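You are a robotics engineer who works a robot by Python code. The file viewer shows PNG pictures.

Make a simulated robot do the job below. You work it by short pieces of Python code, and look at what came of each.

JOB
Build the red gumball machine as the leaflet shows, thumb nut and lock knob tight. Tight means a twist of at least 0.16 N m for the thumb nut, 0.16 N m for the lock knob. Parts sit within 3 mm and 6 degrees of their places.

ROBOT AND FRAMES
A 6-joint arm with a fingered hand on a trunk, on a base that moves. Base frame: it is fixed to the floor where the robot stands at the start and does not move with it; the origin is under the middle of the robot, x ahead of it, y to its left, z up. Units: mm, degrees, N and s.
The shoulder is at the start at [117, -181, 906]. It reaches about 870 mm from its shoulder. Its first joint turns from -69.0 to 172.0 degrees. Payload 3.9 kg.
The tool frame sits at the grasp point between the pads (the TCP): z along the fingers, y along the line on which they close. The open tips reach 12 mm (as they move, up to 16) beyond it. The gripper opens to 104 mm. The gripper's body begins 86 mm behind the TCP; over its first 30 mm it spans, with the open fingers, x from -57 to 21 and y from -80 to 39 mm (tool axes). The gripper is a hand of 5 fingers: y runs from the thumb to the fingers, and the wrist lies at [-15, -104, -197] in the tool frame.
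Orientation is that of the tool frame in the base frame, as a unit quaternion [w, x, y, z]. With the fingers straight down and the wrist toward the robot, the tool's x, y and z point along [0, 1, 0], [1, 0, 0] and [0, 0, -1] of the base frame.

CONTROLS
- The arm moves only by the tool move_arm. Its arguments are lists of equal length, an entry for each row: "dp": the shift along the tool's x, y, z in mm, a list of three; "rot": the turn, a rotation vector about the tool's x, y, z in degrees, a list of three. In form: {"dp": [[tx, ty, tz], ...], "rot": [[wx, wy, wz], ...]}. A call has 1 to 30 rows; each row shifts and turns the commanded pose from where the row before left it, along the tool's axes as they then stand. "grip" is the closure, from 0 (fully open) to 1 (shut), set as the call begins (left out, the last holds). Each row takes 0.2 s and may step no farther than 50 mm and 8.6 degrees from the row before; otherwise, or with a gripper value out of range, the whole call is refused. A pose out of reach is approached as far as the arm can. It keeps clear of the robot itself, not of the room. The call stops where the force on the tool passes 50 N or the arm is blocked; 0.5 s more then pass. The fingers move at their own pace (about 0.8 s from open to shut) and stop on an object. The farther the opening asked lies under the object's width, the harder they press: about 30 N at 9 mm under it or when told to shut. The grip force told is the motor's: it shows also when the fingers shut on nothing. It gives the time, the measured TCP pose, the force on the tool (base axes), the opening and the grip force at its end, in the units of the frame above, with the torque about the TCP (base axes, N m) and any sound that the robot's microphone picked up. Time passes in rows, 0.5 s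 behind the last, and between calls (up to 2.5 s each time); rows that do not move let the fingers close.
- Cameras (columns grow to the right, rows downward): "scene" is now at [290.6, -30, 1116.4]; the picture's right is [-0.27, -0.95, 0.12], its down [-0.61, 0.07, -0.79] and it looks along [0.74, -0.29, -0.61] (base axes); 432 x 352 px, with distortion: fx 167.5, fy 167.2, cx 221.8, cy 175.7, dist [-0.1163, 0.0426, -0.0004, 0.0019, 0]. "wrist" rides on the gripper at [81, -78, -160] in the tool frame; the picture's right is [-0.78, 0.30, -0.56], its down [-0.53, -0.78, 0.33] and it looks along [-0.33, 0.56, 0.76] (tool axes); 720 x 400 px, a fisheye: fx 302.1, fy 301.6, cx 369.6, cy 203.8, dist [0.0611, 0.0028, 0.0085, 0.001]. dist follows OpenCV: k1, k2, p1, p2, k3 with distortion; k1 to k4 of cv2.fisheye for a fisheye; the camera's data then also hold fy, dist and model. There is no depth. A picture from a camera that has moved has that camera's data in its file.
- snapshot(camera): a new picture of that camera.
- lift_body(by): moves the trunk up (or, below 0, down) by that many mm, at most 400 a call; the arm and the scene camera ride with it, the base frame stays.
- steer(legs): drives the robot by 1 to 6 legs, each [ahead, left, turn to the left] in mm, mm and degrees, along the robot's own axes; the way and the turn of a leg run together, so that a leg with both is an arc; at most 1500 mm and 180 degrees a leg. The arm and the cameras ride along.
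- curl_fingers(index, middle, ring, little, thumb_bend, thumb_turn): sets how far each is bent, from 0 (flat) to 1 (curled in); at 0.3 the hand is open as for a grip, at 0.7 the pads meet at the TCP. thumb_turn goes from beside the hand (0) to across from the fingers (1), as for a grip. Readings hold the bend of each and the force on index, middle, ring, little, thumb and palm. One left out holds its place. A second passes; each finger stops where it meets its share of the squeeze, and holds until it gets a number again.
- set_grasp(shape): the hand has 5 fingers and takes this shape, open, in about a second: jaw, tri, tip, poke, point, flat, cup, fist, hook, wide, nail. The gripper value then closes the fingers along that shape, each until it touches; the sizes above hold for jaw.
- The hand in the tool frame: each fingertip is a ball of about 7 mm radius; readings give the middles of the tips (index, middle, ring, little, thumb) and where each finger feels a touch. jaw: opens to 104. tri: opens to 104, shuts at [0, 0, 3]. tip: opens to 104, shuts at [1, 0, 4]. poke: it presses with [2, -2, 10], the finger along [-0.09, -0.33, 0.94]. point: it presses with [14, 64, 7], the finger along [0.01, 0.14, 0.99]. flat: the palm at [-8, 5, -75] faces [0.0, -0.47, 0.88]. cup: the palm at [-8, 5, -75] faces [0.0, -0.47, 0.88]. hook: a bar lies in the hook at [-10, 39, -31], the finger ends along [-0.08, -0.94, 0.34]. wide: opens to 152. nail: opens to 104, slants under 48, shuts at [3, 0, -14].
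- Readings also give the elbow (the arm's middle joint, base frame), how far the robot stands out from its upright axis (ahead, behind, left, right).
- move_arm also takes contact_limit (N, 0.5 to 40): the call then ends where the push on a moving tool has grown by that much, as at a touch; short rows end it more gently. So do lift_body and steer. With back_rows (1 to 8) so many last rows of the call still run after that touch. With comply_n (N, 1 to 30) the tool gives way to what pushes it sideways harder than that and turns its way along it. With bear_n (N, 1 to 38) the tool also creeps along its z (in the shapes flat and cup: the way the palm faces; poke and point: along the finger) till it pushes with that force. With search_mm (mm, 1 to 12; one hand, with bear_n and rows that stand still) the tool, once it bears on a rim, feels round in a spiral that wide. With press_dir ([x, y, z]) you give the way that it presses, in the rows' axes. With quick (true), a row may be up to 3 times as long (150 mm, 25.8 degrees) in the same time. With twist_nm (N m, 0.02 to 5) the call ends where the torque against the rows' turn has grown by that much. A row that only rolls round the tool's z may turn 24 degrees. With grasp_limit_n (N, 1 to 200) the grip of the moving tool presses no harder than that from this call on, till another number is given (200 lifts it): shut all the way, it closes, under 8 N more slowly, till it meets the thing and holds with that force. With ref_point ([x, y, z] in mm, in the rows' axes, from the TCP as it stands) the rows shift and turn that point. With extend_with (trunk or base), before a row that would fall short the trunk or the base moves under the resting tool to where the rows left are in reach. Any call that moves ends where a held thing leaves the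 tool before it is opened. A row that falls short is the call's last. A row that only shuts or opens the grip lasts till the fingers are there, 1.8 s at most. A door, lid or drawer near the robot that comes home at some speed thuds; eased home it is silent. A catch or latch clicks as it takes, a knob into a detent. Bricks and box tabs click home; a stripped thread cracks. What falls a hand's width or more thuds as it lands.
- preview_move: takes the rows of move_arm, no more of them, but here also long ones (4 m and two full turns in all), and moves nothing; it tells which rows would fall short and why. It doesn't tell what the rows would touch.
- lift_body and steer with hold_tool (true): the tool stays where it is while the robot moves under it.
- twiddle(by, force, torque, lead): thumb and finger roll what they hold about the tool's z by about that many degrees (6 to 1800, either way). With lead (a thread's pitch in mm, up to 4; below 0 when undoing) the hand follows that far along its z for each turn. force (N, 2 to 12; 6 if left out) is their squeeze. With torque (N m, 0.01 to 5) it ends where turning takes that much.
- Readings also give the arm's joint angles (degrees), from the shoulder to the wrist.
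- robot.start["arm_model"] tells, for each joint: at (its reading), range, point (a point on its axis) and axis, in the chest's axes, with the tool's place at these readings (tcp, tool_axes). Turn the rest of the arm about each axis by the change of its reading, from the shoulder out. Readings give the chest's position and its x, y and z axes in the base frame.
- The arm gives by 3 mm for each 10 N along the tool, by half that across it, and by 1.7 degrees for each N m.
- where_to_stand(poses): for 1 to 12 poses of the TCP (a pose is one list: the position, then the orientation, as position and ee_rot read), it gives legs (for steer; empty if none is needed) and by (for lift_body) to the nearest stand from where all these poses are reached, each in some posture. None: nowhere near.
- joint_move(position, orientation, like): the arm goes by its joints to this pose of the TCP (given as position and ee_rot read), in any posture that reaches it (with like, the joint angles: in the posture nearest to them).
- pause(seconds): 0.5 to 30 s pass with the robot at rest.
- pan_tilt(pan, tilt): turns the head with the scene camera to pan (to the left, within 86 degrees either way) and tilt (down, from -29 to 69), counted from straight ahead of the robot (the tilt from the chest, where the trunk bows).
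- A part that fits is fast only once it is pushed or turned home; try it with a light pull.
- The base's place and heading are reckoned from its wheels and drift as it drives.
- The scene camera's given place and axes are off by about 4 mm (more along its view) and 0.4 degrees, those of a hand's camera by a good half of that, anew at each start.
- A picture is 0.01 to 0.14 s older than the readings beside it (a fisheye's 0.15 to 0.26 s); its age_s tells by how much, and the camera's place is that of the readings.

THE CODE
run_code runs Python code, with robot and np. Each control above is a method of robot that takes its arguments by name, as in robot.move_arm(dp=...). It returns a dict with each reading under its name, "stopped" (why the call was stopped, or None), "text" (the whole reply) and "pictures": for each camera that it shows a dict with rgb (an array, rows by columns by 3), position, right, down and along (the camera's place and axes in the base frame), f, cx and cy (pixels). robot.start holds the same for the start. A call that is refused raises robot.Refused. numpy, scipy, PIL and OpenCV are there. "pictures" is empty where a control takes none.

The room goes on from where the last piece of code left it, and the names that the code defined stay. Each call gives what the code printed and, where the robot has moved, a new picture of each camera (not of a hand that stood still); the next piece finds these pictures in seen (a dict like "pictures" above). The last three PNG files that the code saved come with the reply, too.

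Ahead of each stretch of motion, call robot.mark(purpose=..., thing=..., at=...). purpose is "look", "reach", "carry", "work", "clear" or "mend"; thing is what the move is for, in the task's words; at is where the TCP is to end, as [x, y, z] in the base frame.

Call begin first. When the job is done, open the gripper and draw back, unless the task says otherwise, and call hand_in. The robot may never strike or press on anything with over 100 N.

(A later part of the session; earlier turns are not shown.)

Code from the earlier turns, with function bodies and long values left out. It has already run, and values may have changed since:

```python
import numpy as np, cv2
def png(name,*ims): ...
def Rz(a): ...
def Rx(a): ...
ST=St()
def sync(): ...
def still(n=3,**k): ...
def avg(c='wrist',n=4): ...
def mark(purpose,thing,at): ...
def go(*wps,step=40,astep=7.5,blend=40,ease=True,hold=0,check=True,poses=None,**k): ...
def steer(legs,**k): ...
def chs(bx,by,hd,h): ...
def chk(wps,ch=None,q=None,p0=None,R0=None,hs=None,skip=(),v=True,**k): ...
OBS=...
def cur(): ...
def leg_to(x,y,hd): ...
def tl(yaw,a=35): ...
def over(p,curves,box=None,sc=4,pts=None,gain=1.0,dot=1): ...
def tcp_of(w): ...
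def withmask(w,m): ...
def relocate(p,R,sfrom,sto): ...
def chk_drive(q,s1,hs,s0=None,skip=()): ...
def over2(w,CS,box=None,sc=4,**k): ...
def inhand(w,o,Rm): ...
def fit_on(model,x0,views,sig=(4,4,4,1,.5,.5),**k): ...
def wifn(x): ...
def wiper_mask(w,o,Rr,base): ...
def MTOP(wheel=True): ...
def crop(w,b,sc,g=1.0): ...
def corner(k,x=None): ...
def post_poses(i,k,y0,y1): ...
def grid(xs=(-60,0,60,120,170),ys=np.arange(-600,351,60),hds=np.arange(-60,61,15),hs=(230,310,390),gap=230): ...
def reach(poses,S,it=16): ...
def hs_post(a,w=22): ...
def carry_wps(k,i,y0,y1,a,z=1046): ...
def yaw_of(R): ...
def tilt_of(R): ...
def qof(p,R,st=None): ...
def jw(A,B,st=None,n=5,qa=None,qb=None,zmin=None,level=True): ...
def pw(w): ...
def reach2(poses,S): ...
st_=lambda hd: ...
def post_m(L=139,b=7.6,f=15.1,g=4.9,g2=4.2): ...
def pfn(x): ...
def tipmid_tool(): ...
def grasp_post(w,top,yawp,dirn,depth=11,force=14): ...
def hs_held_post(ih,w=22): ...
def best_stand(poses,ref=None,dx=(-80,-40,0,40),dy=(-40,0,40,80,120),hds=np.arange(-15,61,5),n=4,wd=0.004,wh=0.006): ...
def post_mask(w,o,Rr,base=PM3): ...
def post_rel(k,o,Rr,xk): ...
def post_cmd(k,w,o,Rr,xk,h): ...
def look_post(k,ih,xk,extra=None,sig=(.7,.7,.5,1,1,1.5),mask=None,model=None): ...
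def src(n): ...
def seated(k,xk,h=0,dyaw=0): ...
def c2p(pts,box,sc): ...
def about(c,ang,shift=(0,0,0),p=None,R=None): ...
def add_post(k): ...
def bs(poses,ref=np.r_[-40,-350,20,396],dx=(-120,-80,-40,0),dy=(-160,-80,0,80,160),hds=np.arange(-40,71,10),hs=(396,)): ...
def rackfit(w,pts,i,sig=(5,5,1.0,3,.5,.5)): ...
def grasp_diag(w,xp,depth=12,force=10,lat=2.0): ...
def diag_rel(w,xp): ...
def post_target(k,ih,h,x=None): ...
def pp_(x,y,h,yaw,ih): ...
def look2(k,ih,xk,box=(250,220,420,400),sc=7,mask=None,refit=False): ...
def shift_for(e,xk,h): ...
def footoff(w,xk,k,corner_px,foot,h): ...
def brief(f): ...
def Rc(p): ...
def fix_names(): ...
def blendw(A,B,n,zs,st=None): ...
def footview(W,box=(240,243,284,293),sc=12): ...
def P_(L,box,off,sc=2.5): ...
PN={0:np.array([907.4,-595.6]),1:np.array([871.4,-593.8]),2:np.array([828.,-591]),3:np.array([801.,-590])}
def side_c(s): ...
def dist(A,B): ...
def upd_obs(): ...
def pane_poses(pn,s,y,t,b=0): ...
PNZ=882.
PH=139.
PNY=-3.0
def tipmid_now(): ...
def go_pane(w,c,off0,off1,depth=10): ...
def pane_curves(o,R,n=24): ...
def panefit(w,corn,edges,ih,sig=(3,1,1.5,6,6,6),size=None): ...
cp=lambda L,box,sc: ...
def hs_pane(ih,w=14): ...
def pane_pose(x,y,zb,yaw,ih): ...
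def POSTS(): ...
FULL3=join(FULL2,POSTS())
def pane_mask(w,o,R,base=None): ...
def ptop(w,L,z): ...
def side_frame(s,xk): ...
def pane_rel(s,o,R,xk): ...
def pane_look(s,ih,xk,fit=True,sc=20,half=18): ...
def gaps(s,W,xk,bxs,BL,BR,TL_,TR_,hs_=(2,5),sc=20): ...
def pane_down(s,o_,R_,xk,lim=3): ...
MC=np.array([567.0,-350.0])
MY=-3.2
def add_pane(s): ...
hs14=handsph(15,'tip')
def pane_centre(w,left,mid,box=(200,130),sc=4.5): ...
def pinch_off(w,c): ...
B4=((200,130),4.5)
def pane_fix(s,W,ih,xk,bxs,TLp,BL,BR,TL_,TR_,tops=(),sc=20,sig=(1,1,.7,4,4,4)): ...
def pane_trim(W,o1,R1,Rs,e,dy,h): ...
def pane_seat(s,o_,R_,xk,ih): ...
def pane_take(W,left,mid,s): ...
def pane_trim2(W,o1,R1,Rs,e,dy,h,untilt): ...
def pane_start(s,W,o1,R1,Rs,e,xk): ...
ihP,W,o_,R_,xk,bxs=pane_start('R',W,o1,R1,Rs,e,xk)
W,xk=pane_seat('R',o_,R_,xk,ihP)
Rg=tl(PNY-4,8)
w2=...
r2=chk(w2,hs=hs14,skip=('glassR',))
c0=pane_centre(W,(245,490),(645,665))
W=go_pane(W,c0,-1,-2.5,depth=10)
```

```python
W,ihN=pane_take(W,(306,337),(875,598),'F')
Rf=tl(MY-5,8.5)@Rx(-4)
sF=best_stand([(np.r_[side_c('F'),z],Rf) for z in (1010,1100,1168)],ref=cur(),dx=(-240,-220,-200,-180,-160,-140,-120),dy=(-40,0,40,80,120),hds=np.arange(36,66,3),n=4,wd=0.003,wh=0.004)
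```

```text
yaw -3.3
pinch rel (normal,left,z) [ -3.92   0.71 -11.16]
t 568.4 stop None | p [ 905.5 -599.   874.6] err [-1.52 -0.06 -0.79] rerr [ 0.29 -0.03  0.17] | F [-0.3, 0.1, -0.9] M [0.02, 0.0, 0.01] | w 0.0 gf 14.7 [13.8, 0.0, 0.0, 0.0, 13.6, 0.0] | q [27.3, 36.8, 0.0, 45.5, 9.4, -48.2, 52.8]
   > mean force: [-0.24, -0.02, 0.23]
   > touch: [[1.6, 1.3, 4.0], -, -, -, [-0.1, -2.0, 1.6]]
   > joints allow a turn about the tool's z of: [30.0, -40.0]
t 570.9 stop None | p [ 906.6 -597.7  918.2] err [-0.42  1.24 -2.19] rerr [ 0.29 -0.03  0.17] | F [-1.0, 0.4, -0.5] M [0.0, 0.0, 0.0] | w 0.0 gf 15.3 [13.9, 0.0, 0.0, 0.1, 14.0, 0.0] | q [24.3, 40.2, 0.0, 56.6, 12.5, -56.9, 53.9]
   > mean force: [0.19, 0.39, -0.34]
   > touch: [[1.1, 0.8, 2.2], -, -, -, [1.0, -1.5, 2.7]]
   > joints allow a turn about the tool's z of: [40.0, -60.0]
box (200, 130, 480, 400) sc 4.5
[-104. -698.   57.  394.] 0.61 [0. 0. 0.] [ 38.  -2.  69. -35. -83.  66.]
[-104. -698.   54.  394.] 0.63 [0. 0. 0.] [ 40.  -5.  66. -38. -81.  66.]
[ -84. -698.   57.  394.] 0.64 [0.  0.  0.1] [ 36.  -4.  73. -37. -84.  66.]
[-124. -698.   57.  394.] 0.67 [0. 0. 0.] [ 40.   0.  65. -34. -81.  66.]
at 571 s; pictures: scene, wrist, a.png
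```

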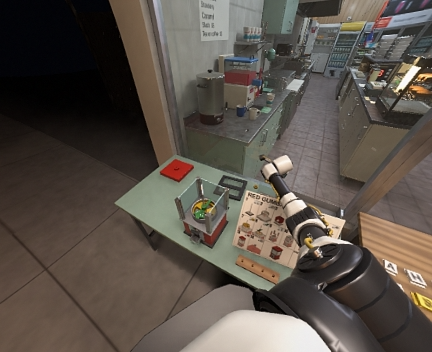

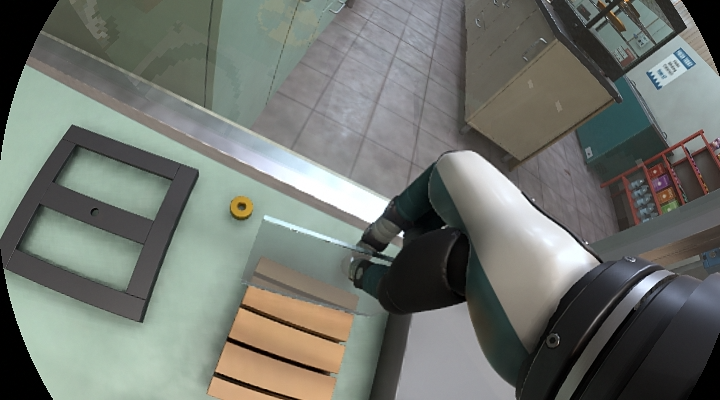

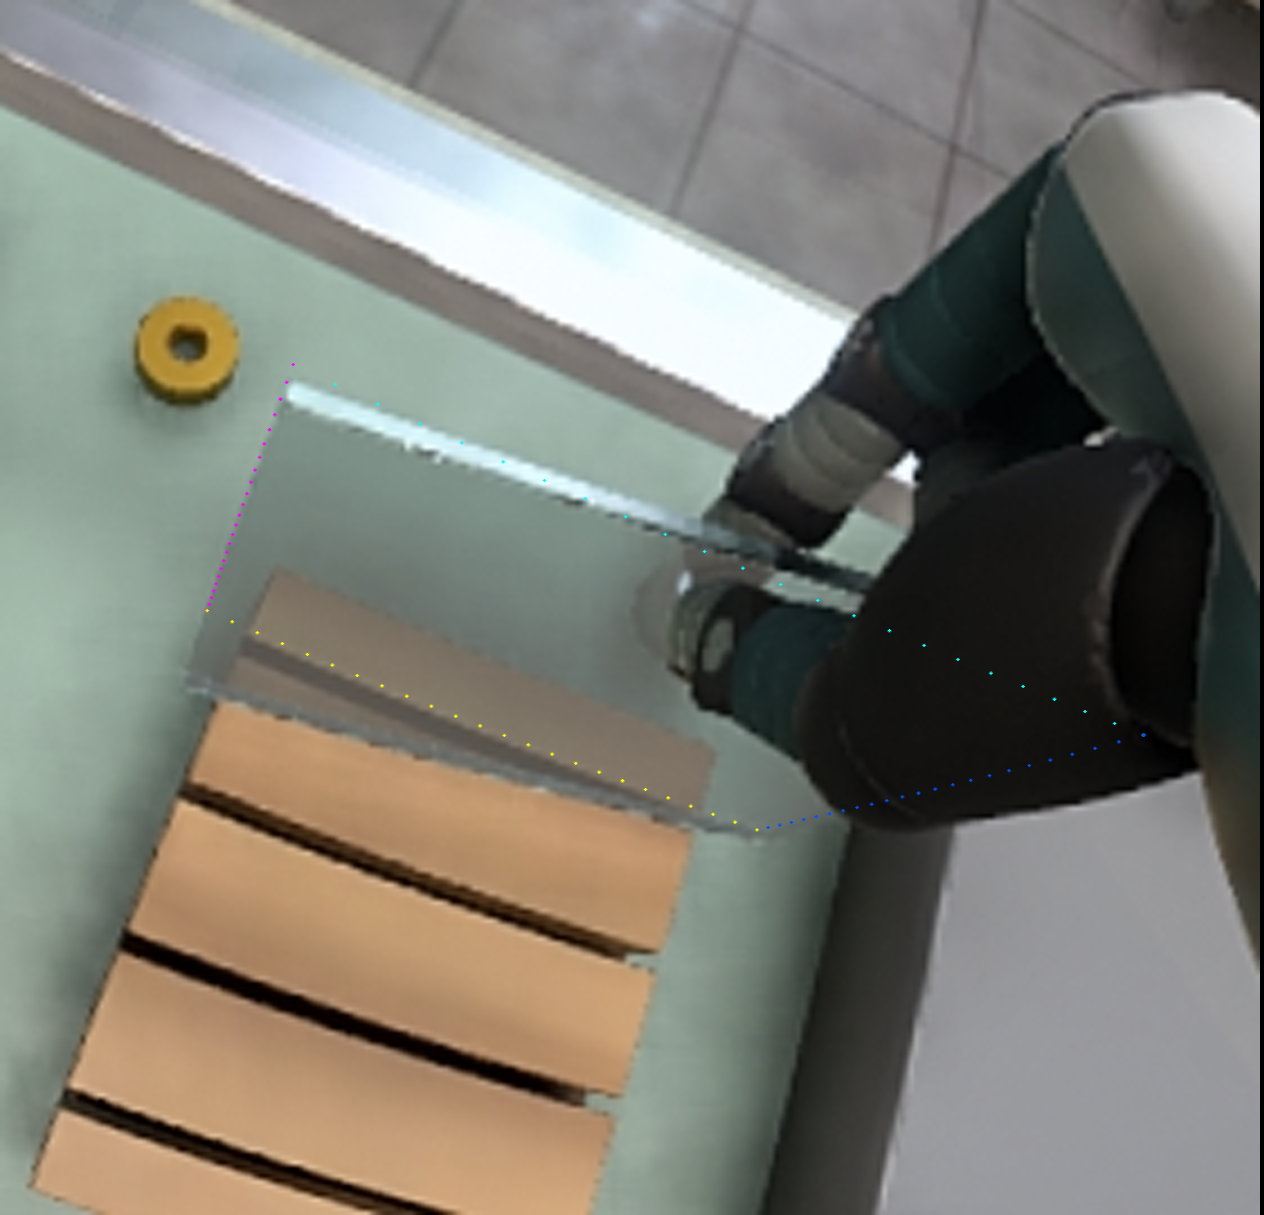

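```python
o1,R1=panefit(W,c2p({'TL':(287,391),'BL':(188,685),'BR':(765,835)},*B4),{('TL','TR'):cp([(580,490),(860,585)],*B4)},ihN,sig=(3,1.5,1.5,8,8,8))
ihP=inhand(W,o1,R1); print(ihP); hs=hs_pane(ihP); OBS.pop('pane0',None)
sF=np.array([-104,-690,56,394.]); cF=side_c('F')
w1=[(ST.p+[0,0,35],ST.R),pane_pose(870,-580,940,MY+4,ihP),pane_pose(790,-545,1040,MY+2,ihP),pane_pose(690,-500,1048,MY+2,ihP)]; pw(w1)
r1=chk(w1,hs=hs)
chk_drive(r1['q'],sF,hs)
p2,R2=relocate(*w1[-1],cur(),sF); print(p2,yaw_of(R2))
w2=[pane_pose(cF[0]-3,cF[1]-40,1044,MY,ihP),pane_pose(*cF,1034,MY,ihP)]
r2=chk(w2,ch=chs(*sF),q=r1['q'],p0=p2,R0=R2,hs=hs)
r3=chk([(w2[-1][0]-[0,0,155],w2[-1][1])],ch=chs(*sF),q=r2['q'],p0=w2[-1][0],R0=w2[-1][1],hs=hs14)
```

```text
pane x [-0.59  2.21  0.94 -0.13  5.16  6.17  0.    0.  ] res 1.5 at [ 908.9 -598.   927.8] [-0.18  5.21  3.15]
(array([ 1.14,  2.3 , -8.53]), array([[ 0.16,  0.97,  0.16],
       [ 0.98, -0.18,  0.09],
       [ 0.11,  0.14, -0.98]]))
[((907, -598, 955), -6), ((868, -579, 1070), -9), ((788, -544, 1170), -11), ((688, -499, 1178), -11)]
err 28.4 sv 48 margin 0 dq 10 q [  32.   22.  116.  -15. -115.   53.] {'prack': (21, 74), 'table': (49, 74), 'leaflet': (54, 88), 'postD': (67, 68)}
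drive {'postD': (42, 68), 'glassR': (43, 74), 'glassK': (43, 74), 'leaflet': (52, 38)} basepen 0
[ 493.01 -548.59 1178.23] -13.068333850120272
err 28.9 sv 60 margin 0 dq 8 q [ 52.  -4.  75. -39. -99.  58.] {'postB': (13, 38), 'postA': (13, 74), 'glassR': (19, 38), 'glassL': (19, 74)}
err 0.0 sv 99 margin 16 dq 4 q [ 38.  -4.  68. -39. -83.  70.] {'postB': (17, 31), 'glassR': (29, 31), 'rod': (36, 19), 'postA': (55, 21)}
at 571 s; pictures: none, as the robot has not moved
```

```python
w1=[(ST.p+[0,0,35],ST.R),pane_pose(875,-575,940,MY+4,ihP),pane_pose(810,-520,1042,MY+2,ihP)]
r1=chk(w1,hs=hs)
chk_drive(r1['q'],sF,hs)
p2,R2=relocate(*w1[-1],cur(),sF); print(p2,yaw_of(R2))
w2=[pane_pose(520,-460,1046,MY,ihP),pane_pose(cF[0]-2,cF[1]-35,1044,MY,ihP),pane_pose(*cF,1034,MY,ihP)]
r2=chk(w2,ch=chs(*sF),q=r1['q'],p0=p2,R0=R2,hs=hs)
```

```text
err 0.0 sv 61 margin 10 dq 8 q [  35.   38.   98.    2. -105.   58.] {'prack': (21, 74), 'table': (49, 74), 'leaflet': (54, 88), 'frame': (85, 74)}
drive {'leaflet': (36, 62), 'postD': (52, 74), 'glassR': (65, 74), 'glassK': (72, 74)} basepen 0
[ 612.36 -572.14 1172.23] -13.068333850120272
err 0.0 sv 63 margin 6 dq 8 q [ 52.  -4.  75. -39. -99.  58.] {'postA': (13, 74), 'postB': (13, 38), 'glassR': (19, 38), 'glassL': (19, 74)}
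at 571 s; pictures: none, as the robot has not moved
```

```python
r=go(*w1,step=32,astep=6)
r=steer([leg_to(*sF[:3])]); sync(); print(cur())
assert r['finger_force']>7
W=avg('wrist',4); p,R=tcp_of(W); o_,R_=p+R@ihP[0],R@ihP[1]
xk,CSk=fit_on(FULL3,np.r_[MC,880,MY+180,0,0],[withmask(W,pane_mask(W,o_,R_))],sig=(10,10,2,1.5,.7,.7))
png('a.png',over2(W,CSk,(0,100,400,400),3))
png('b.png',over(W,pane_curves(o_,R_),(220,170,460,400),5))
```

```text
t 573.5 stop None | p [ 807.5 -519.5 1168.8] err [-1.05 -0.06 -3.43] rerr [ 0.08 -0.11 -0.22] | F [0.6, 0.0, -0.7] M [-0.02, 0.01, 0.0] | w 0.0 gf 14.8 [13.8, 0.1, 0.0, 0.1, 13.8, 0.0] | q [34.2, 37.8, 0.0, 98.0, 2.0, -104.3, 59.1]
   > touch: [[1.4, 1.4, 3.0], -, -, -, [0.7, -2.6, 3.1]]
   > joints allow a turn about the tool's z of: [30.0, -140.0]
t 575.1 stop None | p [ 608.2 -578.2 1170.6] err [0. 0. 0.] rerr [0. 0. 0.] | F [-0.2, 0.3, -0.8] M [-0.03, 0.0, 0.03] | w 0.0 gf 14.9 [13.7, 0.0, 0.0, 0.0, 13.8, 0.0] | q [34.1, 38.0, 0.0, 97.9, 2.3, -104.2, 59.2]
   > touch: [[0.5, 0.8, 3.2], -, -, -, [1.0, -1.6, 3.0]]
   base [-99.4, -693.0, 55.8] chest [-121.0, -718.5, 1343.3] out [513.0, 325.0, 292.0, 570.0]
[ -99.4 -693.    55.8  394. ]
x [ 553.42 -353.54  882.93  176.48    0.05    0.09] 
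 sd [0.12 0.15 0.44 0.08 0.09 0.1 ] n [480] mad [0.26]
box (0, 100, 400, 400) sc 3
box (220, 170, 460, 400) sc 5
at 575 s; pictures: scene, wrist, a.png, b.png
```

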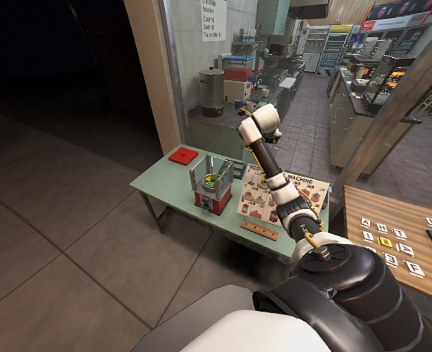

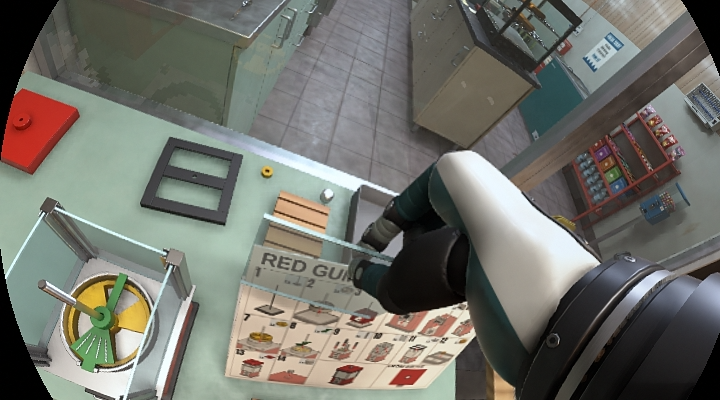

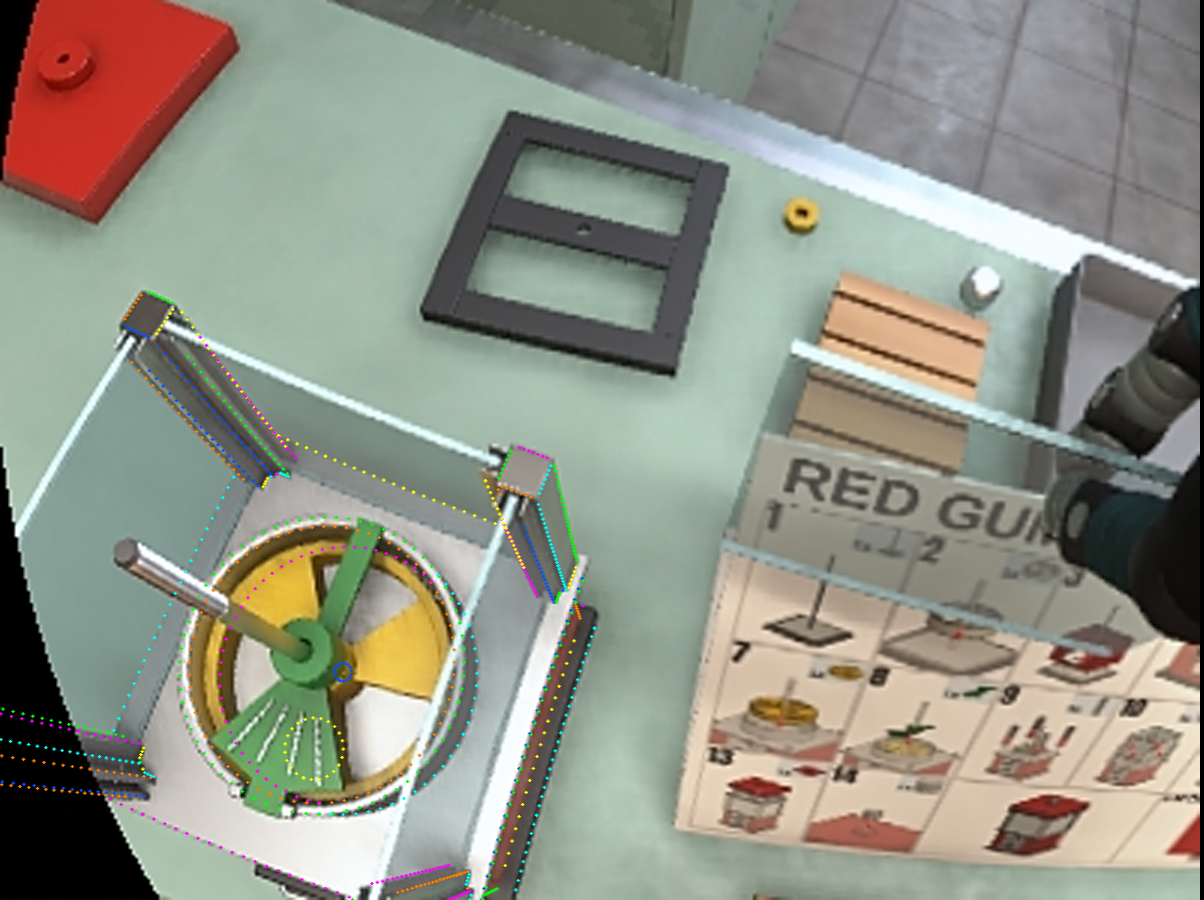

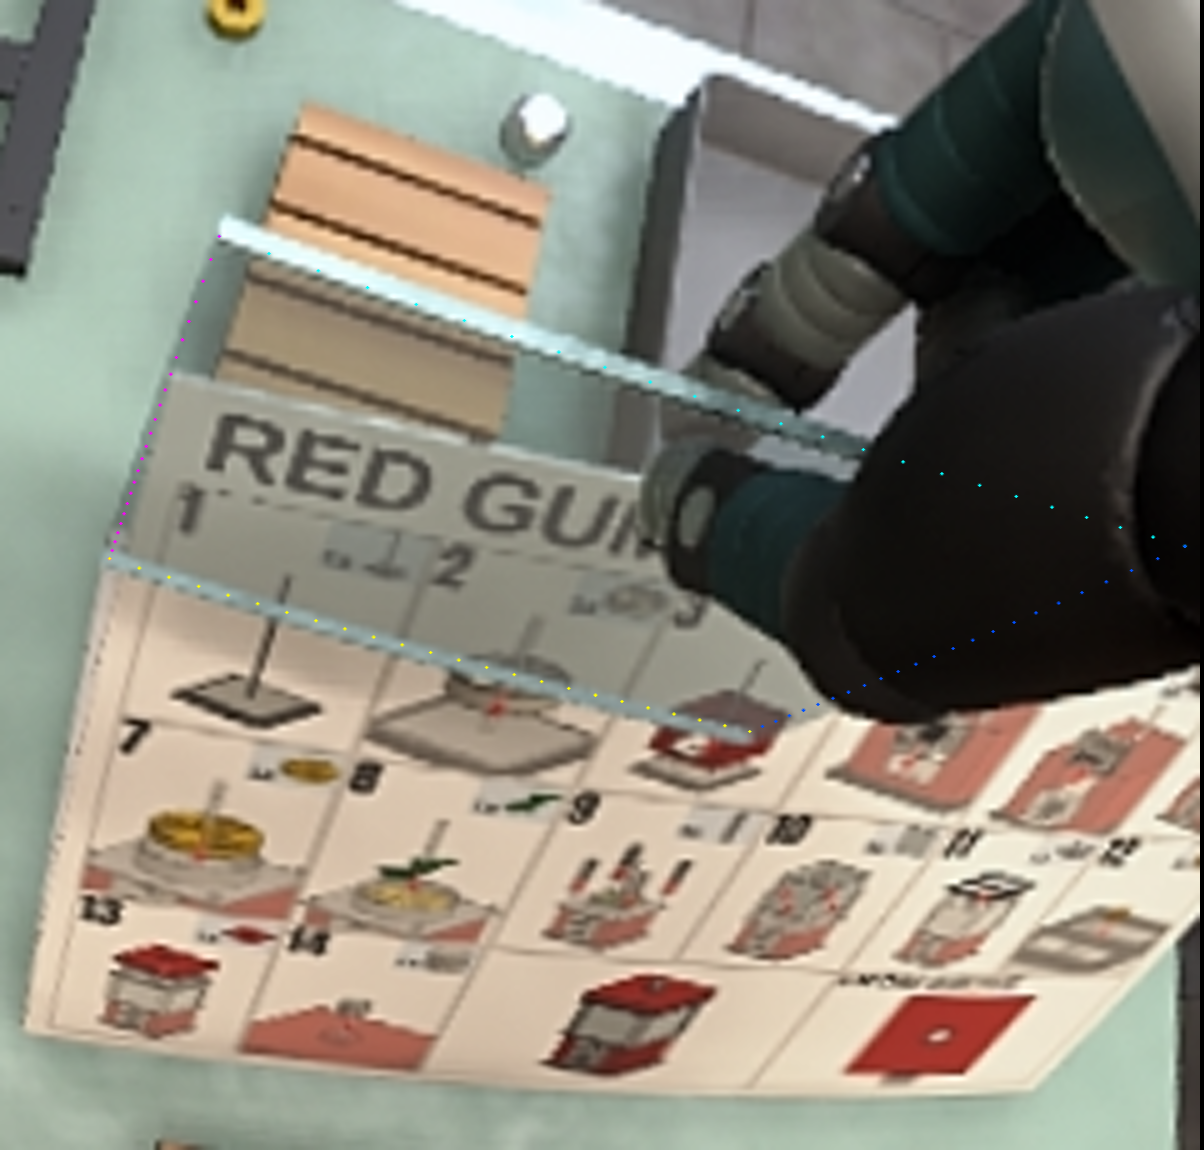

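```python
import inspect
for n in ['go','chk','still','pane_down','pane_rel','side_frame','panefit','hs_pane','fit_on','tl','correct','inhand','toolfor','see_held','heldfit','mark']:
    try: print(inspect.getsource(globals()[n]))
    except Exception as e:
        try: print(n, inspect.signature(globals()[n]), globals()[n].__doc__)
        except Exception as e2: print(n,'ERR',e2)
MC=xk[:2].copy(); MY=xk[3]-180; upd_obs()
for s in 'KLR': add_pane(s)
cF=side_c('F'); print(cF, PH)
w2=[pane_pose(505,-460,1046,MY,ihP),pane_pose(cF[0]-2,cF[1]-35,1044,MY,ihP),pane_pose(*cF,1034,MY,ihP)]
for p,R in w2: print(p, yaw_of(R), tilt_of(R))
print(ST.p, yaw_of(ST.R), tilt_of(ST.R))
print(chk(w2,hs=hs_pane(ihP)))
```

```text
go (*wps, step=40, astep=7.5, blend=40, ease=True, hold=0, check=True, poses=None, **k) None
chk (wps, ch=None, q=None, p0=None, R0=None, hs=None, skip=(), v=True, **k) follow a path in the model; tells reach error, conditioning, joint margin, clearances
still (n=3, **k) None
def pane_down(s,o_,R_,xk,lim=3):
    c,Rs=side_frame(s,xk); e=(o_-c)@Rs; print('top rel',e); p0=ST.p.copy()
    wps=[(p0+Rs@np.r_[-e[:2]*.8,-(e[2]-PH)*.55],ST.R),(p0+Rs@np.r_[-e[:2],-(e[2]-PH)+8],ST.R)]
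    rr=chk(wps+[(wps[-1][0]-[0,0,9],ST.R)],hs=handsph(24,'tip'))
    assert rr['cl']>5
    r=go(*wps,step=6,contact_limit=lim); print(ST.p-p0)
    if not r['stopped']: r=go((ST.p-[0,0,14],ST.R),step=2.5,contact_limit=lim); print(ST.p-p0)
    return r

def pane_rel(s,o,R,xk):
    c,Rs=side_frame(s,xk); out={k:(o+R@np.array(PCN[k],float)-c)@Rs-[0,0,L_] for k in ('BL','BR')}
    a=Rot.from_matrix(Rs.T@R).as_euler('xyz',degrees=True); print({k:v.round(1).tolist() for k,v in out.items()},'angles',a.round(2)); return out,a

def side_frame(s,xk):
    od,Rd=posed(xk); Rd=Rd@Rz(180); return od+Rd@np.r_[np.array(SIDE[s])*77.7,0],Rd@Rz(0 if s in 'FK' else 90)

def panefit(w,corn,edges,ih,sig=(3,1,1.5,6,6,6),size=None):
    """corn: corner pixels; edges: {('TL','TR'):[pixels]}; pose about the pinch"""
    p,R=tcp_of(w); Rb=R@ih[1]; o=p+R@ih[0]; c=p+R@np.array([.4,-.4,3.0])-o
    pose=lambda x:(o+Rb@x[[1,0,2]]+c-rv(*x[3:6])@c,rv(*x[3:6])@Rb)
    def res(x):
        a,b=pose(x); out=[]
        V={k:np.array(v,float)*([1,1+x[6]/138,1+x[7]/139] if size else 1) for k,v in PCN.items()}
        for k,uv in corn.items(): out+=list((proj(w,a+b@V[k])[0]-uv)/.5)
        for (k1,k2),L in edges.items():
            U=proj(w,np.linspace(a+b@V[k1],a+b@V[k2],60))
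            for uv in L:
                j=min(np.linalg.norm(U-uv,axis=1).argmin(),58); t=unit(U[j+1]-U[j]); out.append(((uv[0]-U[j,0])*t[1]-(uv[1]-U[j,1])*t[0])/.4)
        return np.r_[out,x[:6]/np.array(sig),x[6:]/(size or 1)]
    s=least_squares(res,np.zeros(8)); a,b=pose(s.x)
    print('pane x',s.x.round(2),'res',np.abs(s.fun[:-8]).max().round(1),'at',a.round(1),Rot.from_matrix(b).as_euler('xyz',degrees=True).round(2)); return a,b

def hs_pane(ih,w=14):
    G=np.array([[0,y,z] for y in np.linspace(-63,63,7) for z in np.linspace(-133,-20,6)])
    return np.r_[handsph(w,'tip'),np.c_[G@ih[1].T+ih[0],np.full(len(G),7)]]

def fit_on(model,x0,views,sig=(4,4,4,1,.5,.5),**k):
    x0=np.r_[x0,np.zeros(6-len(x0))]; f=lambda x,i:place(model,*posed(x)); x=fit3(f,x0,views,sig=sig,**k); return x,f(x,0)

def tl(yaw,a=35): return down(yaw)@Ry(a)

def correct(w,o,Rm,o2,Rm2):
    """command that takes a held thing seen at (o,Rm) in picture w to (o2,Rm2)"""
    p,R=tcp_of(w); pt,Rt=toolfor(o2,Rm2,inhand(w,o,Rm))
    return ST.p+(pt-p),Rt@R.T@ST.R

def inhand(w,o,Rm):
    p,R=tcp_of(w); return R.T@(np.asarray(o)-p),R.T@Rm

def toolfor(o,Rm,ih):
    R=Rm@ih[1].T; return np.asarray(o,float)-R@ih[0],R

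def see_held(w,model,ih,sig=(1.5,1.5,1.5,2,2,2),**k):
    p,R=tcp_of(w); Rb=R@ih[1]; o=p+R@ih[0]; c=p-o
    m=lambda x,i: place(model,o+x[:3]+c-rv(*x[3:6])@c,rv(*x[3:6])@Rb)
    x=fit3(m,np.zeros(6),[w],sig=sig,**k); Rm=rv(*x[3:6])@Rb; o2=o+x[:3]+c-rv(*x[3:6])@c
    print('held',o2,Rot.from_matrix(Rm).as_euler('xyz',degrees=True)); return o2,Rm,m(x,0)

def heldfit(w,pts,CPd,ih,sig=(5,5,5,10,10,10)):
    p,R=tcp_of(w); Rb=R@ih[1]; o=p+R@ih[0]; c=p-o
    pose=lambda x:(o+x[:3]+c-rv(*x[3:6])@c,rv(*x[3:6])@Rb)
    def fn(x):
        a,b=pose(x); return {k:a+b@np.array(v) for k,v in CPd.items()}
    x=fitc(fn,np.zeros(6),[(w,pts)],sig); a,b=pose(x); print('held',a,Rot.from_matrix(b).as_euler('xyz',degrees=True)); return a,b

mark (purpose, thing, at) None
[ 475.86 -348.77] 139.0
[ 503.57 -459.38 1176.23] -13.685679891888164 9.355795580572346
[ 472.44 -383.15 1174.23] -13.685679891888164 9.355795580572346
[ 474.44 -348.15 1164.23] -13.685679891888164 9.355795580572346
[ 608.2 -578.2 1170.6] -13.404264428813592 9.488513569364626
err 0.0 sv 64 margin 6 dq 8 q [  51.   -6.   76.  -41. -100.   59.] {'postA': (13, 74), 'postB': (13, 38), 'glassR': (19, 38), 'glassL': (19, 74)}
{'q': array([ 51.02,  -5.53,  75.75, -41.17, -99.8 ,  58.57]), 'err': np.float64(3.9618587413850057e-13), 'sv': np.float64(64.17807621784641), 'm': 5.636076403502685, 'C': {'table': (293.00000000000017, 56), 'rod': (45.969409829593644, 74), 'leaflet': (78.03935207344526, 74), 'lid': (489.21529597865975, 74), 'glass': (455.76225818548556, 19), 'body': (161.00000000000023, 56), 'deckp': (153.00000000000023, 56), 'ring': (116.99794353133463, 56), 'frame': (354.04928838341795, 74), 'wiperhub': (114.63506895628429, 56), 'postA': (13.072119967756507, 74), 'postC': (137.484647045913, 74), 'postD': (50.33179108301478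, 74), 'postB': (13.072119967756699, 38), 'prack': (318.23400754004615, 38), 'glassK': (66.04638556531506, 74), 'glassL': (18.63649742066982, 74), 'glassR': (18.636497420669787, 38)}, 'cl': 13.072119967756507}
at 575 s; pictures: none, as the robot has not moved
```

```python
mark('carry','glass pane',w2[-1][0])
r=go(*w2,hold=3)
W,o_,R_,xk,bxs=pane_look('F',ihP,xk)
```

```text
t 578.1 stop None | p [ 478.3 -346.5 1163.1] err [ 3.86  1.65 -1.13] rerr [ 0.12 -0.03 -0.02] | F [-0.4, -0.8, -1.0] M [0.02, 0.03, 0.02] | w 0.0 gf 15.4 [13.5, 0.0, 0.1, 0.0, 13.5, 0.0] | q [50.9, -5.8, 0.0, 75.9, -41.5, -99.7, 58.7]
   > mean force: [0.16, 0.02, -0.67]
   > touch: [[0.6, 1.0, 3.2], -, -, -, [1.1, -2.4, 3.3]]
   > joints allow a turn about the tool's z of: [40.0, -150.0]
[ 566.27 -350.18  879.79  176.58   -0.15   -0.17]
BL box 223 263 predicted at [378. 374.]
BR box 351 297 predicted at [379. 386.]
box (220, 170, 460, 400) sc 5
{'BL': [-7.8, 67.6, 13.6], 'BR': [-7.9, -70.4, 12.8]} angles [ 0.3   0.12 -0.07]
at 578 s; pictures: scene, wrist, b.png, a.png
```

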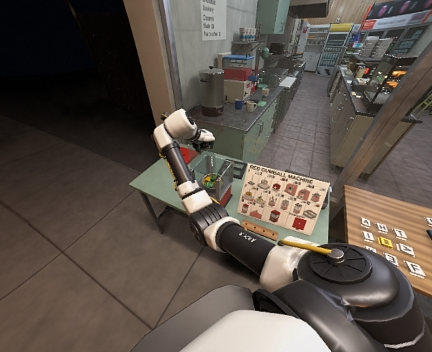

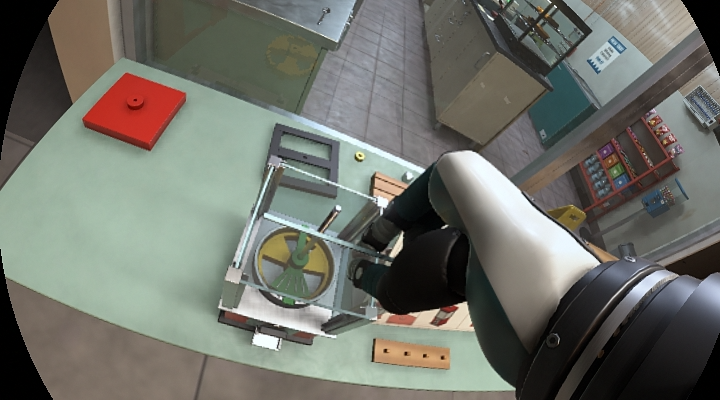

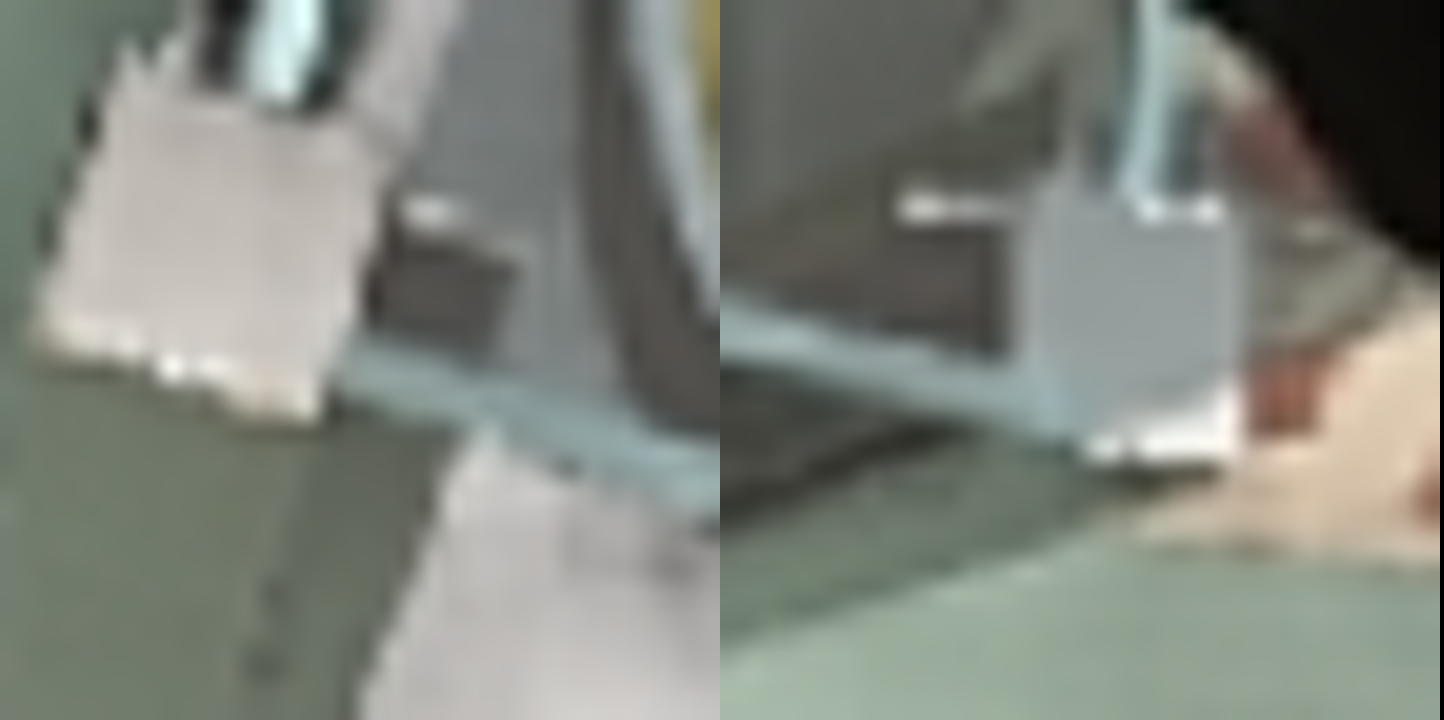

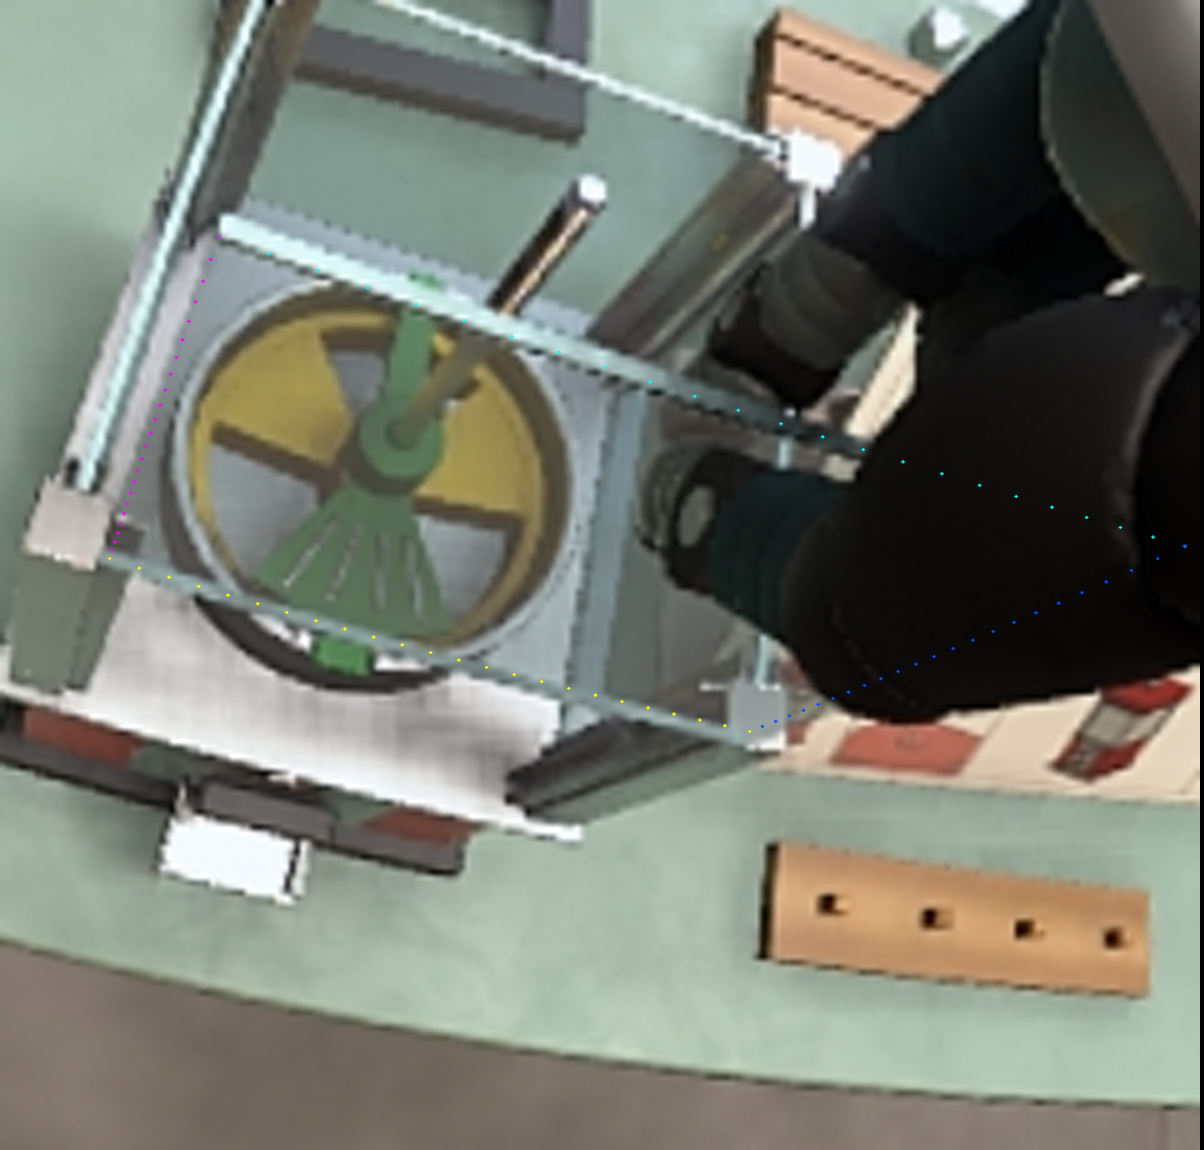

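```python
MC=xk[:2].copy(); MY=xk[3]-180; upd_obs()
for s in 'KLR': add_pane(s)
o1,R1,Rs,e,dy=pane_fix('F',W,ihP,xk,bxs,(222,227),(342,366),(1085,422),[(125,85),(385,148),(318,418),(42,332)],[(1015,200),(1238,208),(1238,465),(1015,445)],tops=[(400,285),(560,343),(680,388),(800,426)])
print(e,dy)
```

```text
pane x [ 0.14  0.16  0.5   0.53  0.63 -0.68  0.    0.  ] res 1.4 at [ 480.5 -346.5 1172.5] [ 0.65  0.61 -4.16]
span 155.1 top z 1019.2 | BL off -8.4 gap 1.0 h 15.1 | BR off -9.6 gap 1.5 h 13.6
{'BL': [-8.3, 68.8, 14.6], 'BR': [-10.1, -69.2, 12.8]} angles [ 0.78  0.79 -0.74]
[-9.    0.27 14.37] 0.5081862958909409
at 578 s; pictures: none, as the robot has not moved
```

```python
ihP=inhand(W,o1,R1)
t=pane_trim2(W,o1,R1,Rs,e,dy,5,0.6); print(t[0]-ST.p)
mark('carry','glass pane',t[0])
r=go(t,step=4,hold=3)
W,o_,R_,xk,bxs=pane_look('F',ihP,xk)
```

```text
[ 7.65 -0.77 -9.36]
t 579.7 stop None | p [ 484.7 -347.8 1154.4] err [ 2.62  1.12 -0.47] rerr [-0.16  0.16 -0.09] | F [0.9, -0.6, -1.0] M [0.01, 0.01, 0.02] | w 0.0 gf 15.0 [13.5, 0.1, 0.0, 0.0, 13.5, 0.1] | q [50.1, -5.0, 0.0, 75.3, -41.0, -98.0, 58.9]
   > mean force: [0.4, 0.03, -0.81]
   > touch: [[0.8, 0.7, 2.7], -, -, -, [1.3, -2.1, 2.6]]
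   > joints allow a turn about the tool's z of: [50.0, -170.0]
[ 566.06 -348.96  880.55  176.86    0.04   -0.41]
BL box 222 263 predicted at [373. 371.]
BR box 350 299 predicted at [374. 379.]
box (220, 170, 460, 400) sc 5
{'BL': [-0.5, 67.1, 4.3], 'BR': [-2.1, -70.9, 3.3]} angles [ 0.42  0.52 -0.68]
at 580 s; pictures: scene, wrist, b.png, a.png
```

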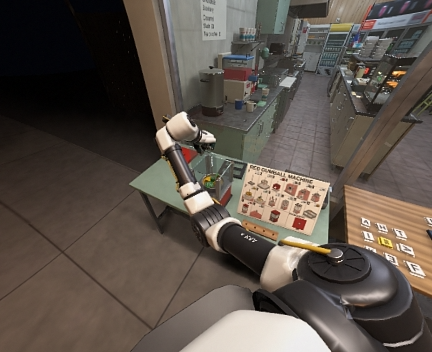

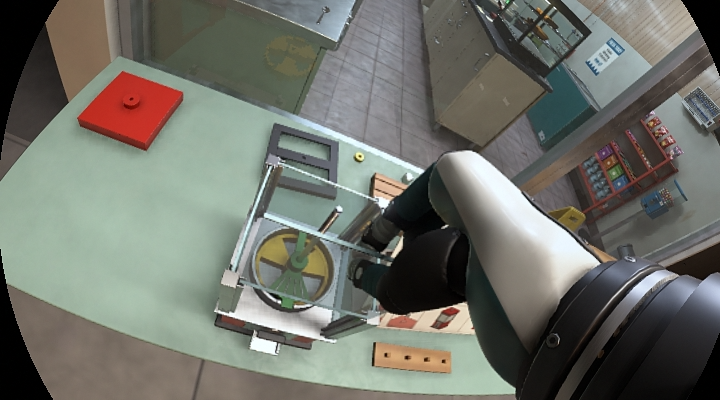

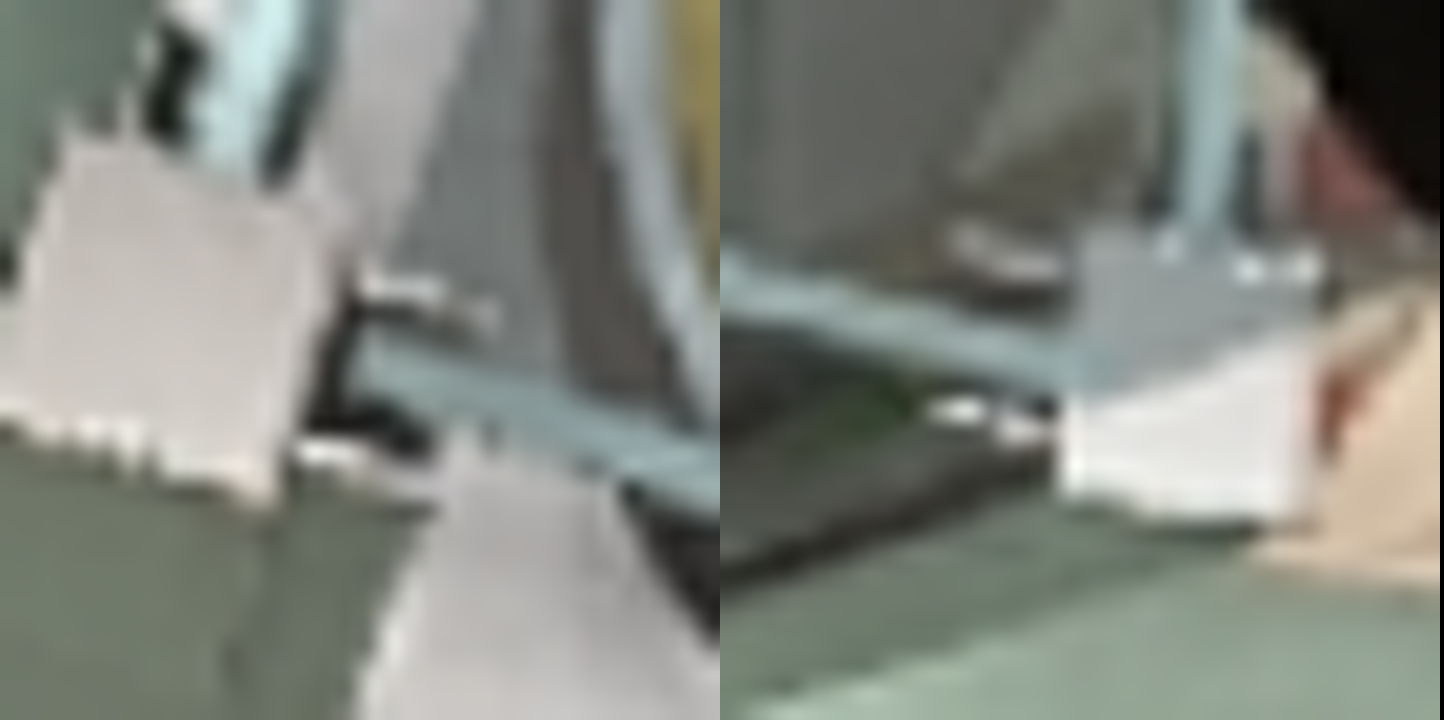

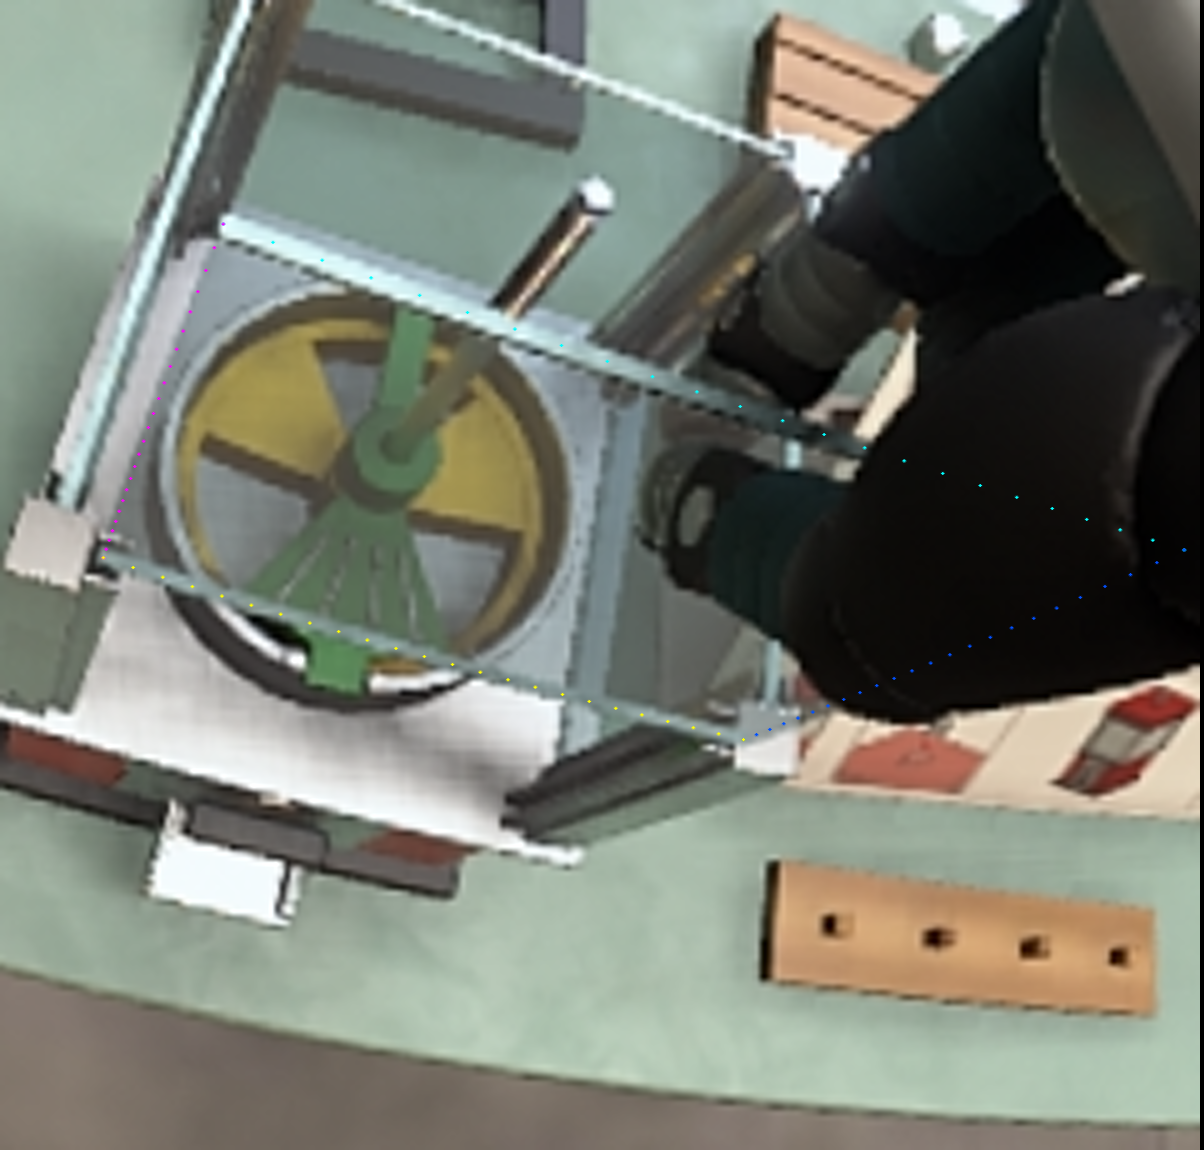

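```python
o1,R1,Rs,e,dy=pane_fix('F',W,ihP,xk,bxs,(222,227),(355,362),(1100,378),[(68,132),(345,218),(275,500),(-12,412)],[(1078,228),(1322,258),(1305,522),(1058,492)],tops=[(400,285),(560,343),(680,388),(800,426)])
print(e,dy)
```

```text
pane x [ 0.04 -0.2   0.39  0.15 -0.1   0.09  0.    0.  ] res 1.4 at [ 486.  -347.8 1163.4] [ 0.64  0.02 -3.73]
span 155.8 top z 1020.5 | BL off -0.8 gap 2.3 h 4.7 | BR off -2.2 gap 0.2 h 3.2
{'BL': [-0.6, 67.5, 4.9], 'BR': [-2.0, -70.5, 3.5]} angles [ 0.58  0.43 -0.6 ]
[-1.52 -1.09  3.95] 0.5696172495837224
at 580 s; pictures: none, as the robot has not moved
```

```python
mark('carry','glass pane',ST.p+[1.5,1,-22])
ihP,W,o_,R_,xk,bxs=pane_start('F',W,o1,R1,Rs,e,xk)
```

```text
[1.57 1.01 0.01]
t 582.0 stop None | p [ 485.7 -347.5 1133.3] err [2.04 0.42 0.37] rerr [-0.25  0.09 -0.1 ] | F [-0.1, -0.1, -1.3] M [0.0, 0.0, 0.02] | w 0.0 gf 15.3 [14.3, 0.0, 0.0, 0.0, 14.3, 0.0] | q [47.9, -4.8, 0.0, 74.9, -40.6, -95.9, 60.4]
   > touch: [[0.3, 0.9, 3.4], -, -, -, [1.2, -1.5, 3.1]]
   > joints allow a turn about the tool's z of: [70.0, -170.0]
[  1.57   1.01 -21.94]
[ 565.21 -350.76  880.14  176.98    0.05   -0.22]
BL box 221 262 predicted at [386. 387.]
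BR box 349 299 predicted at [389. 375.]
box (220, 170, 460, 400) sc 5
{'BL': [1.1, 68.2, -16.0], 'BR': [-0.5, -69.8, -17.1]} angles [ 0.47  0.34 -0.65]
at 582 s; pictures: scene, wrist, b.png, a.png
```

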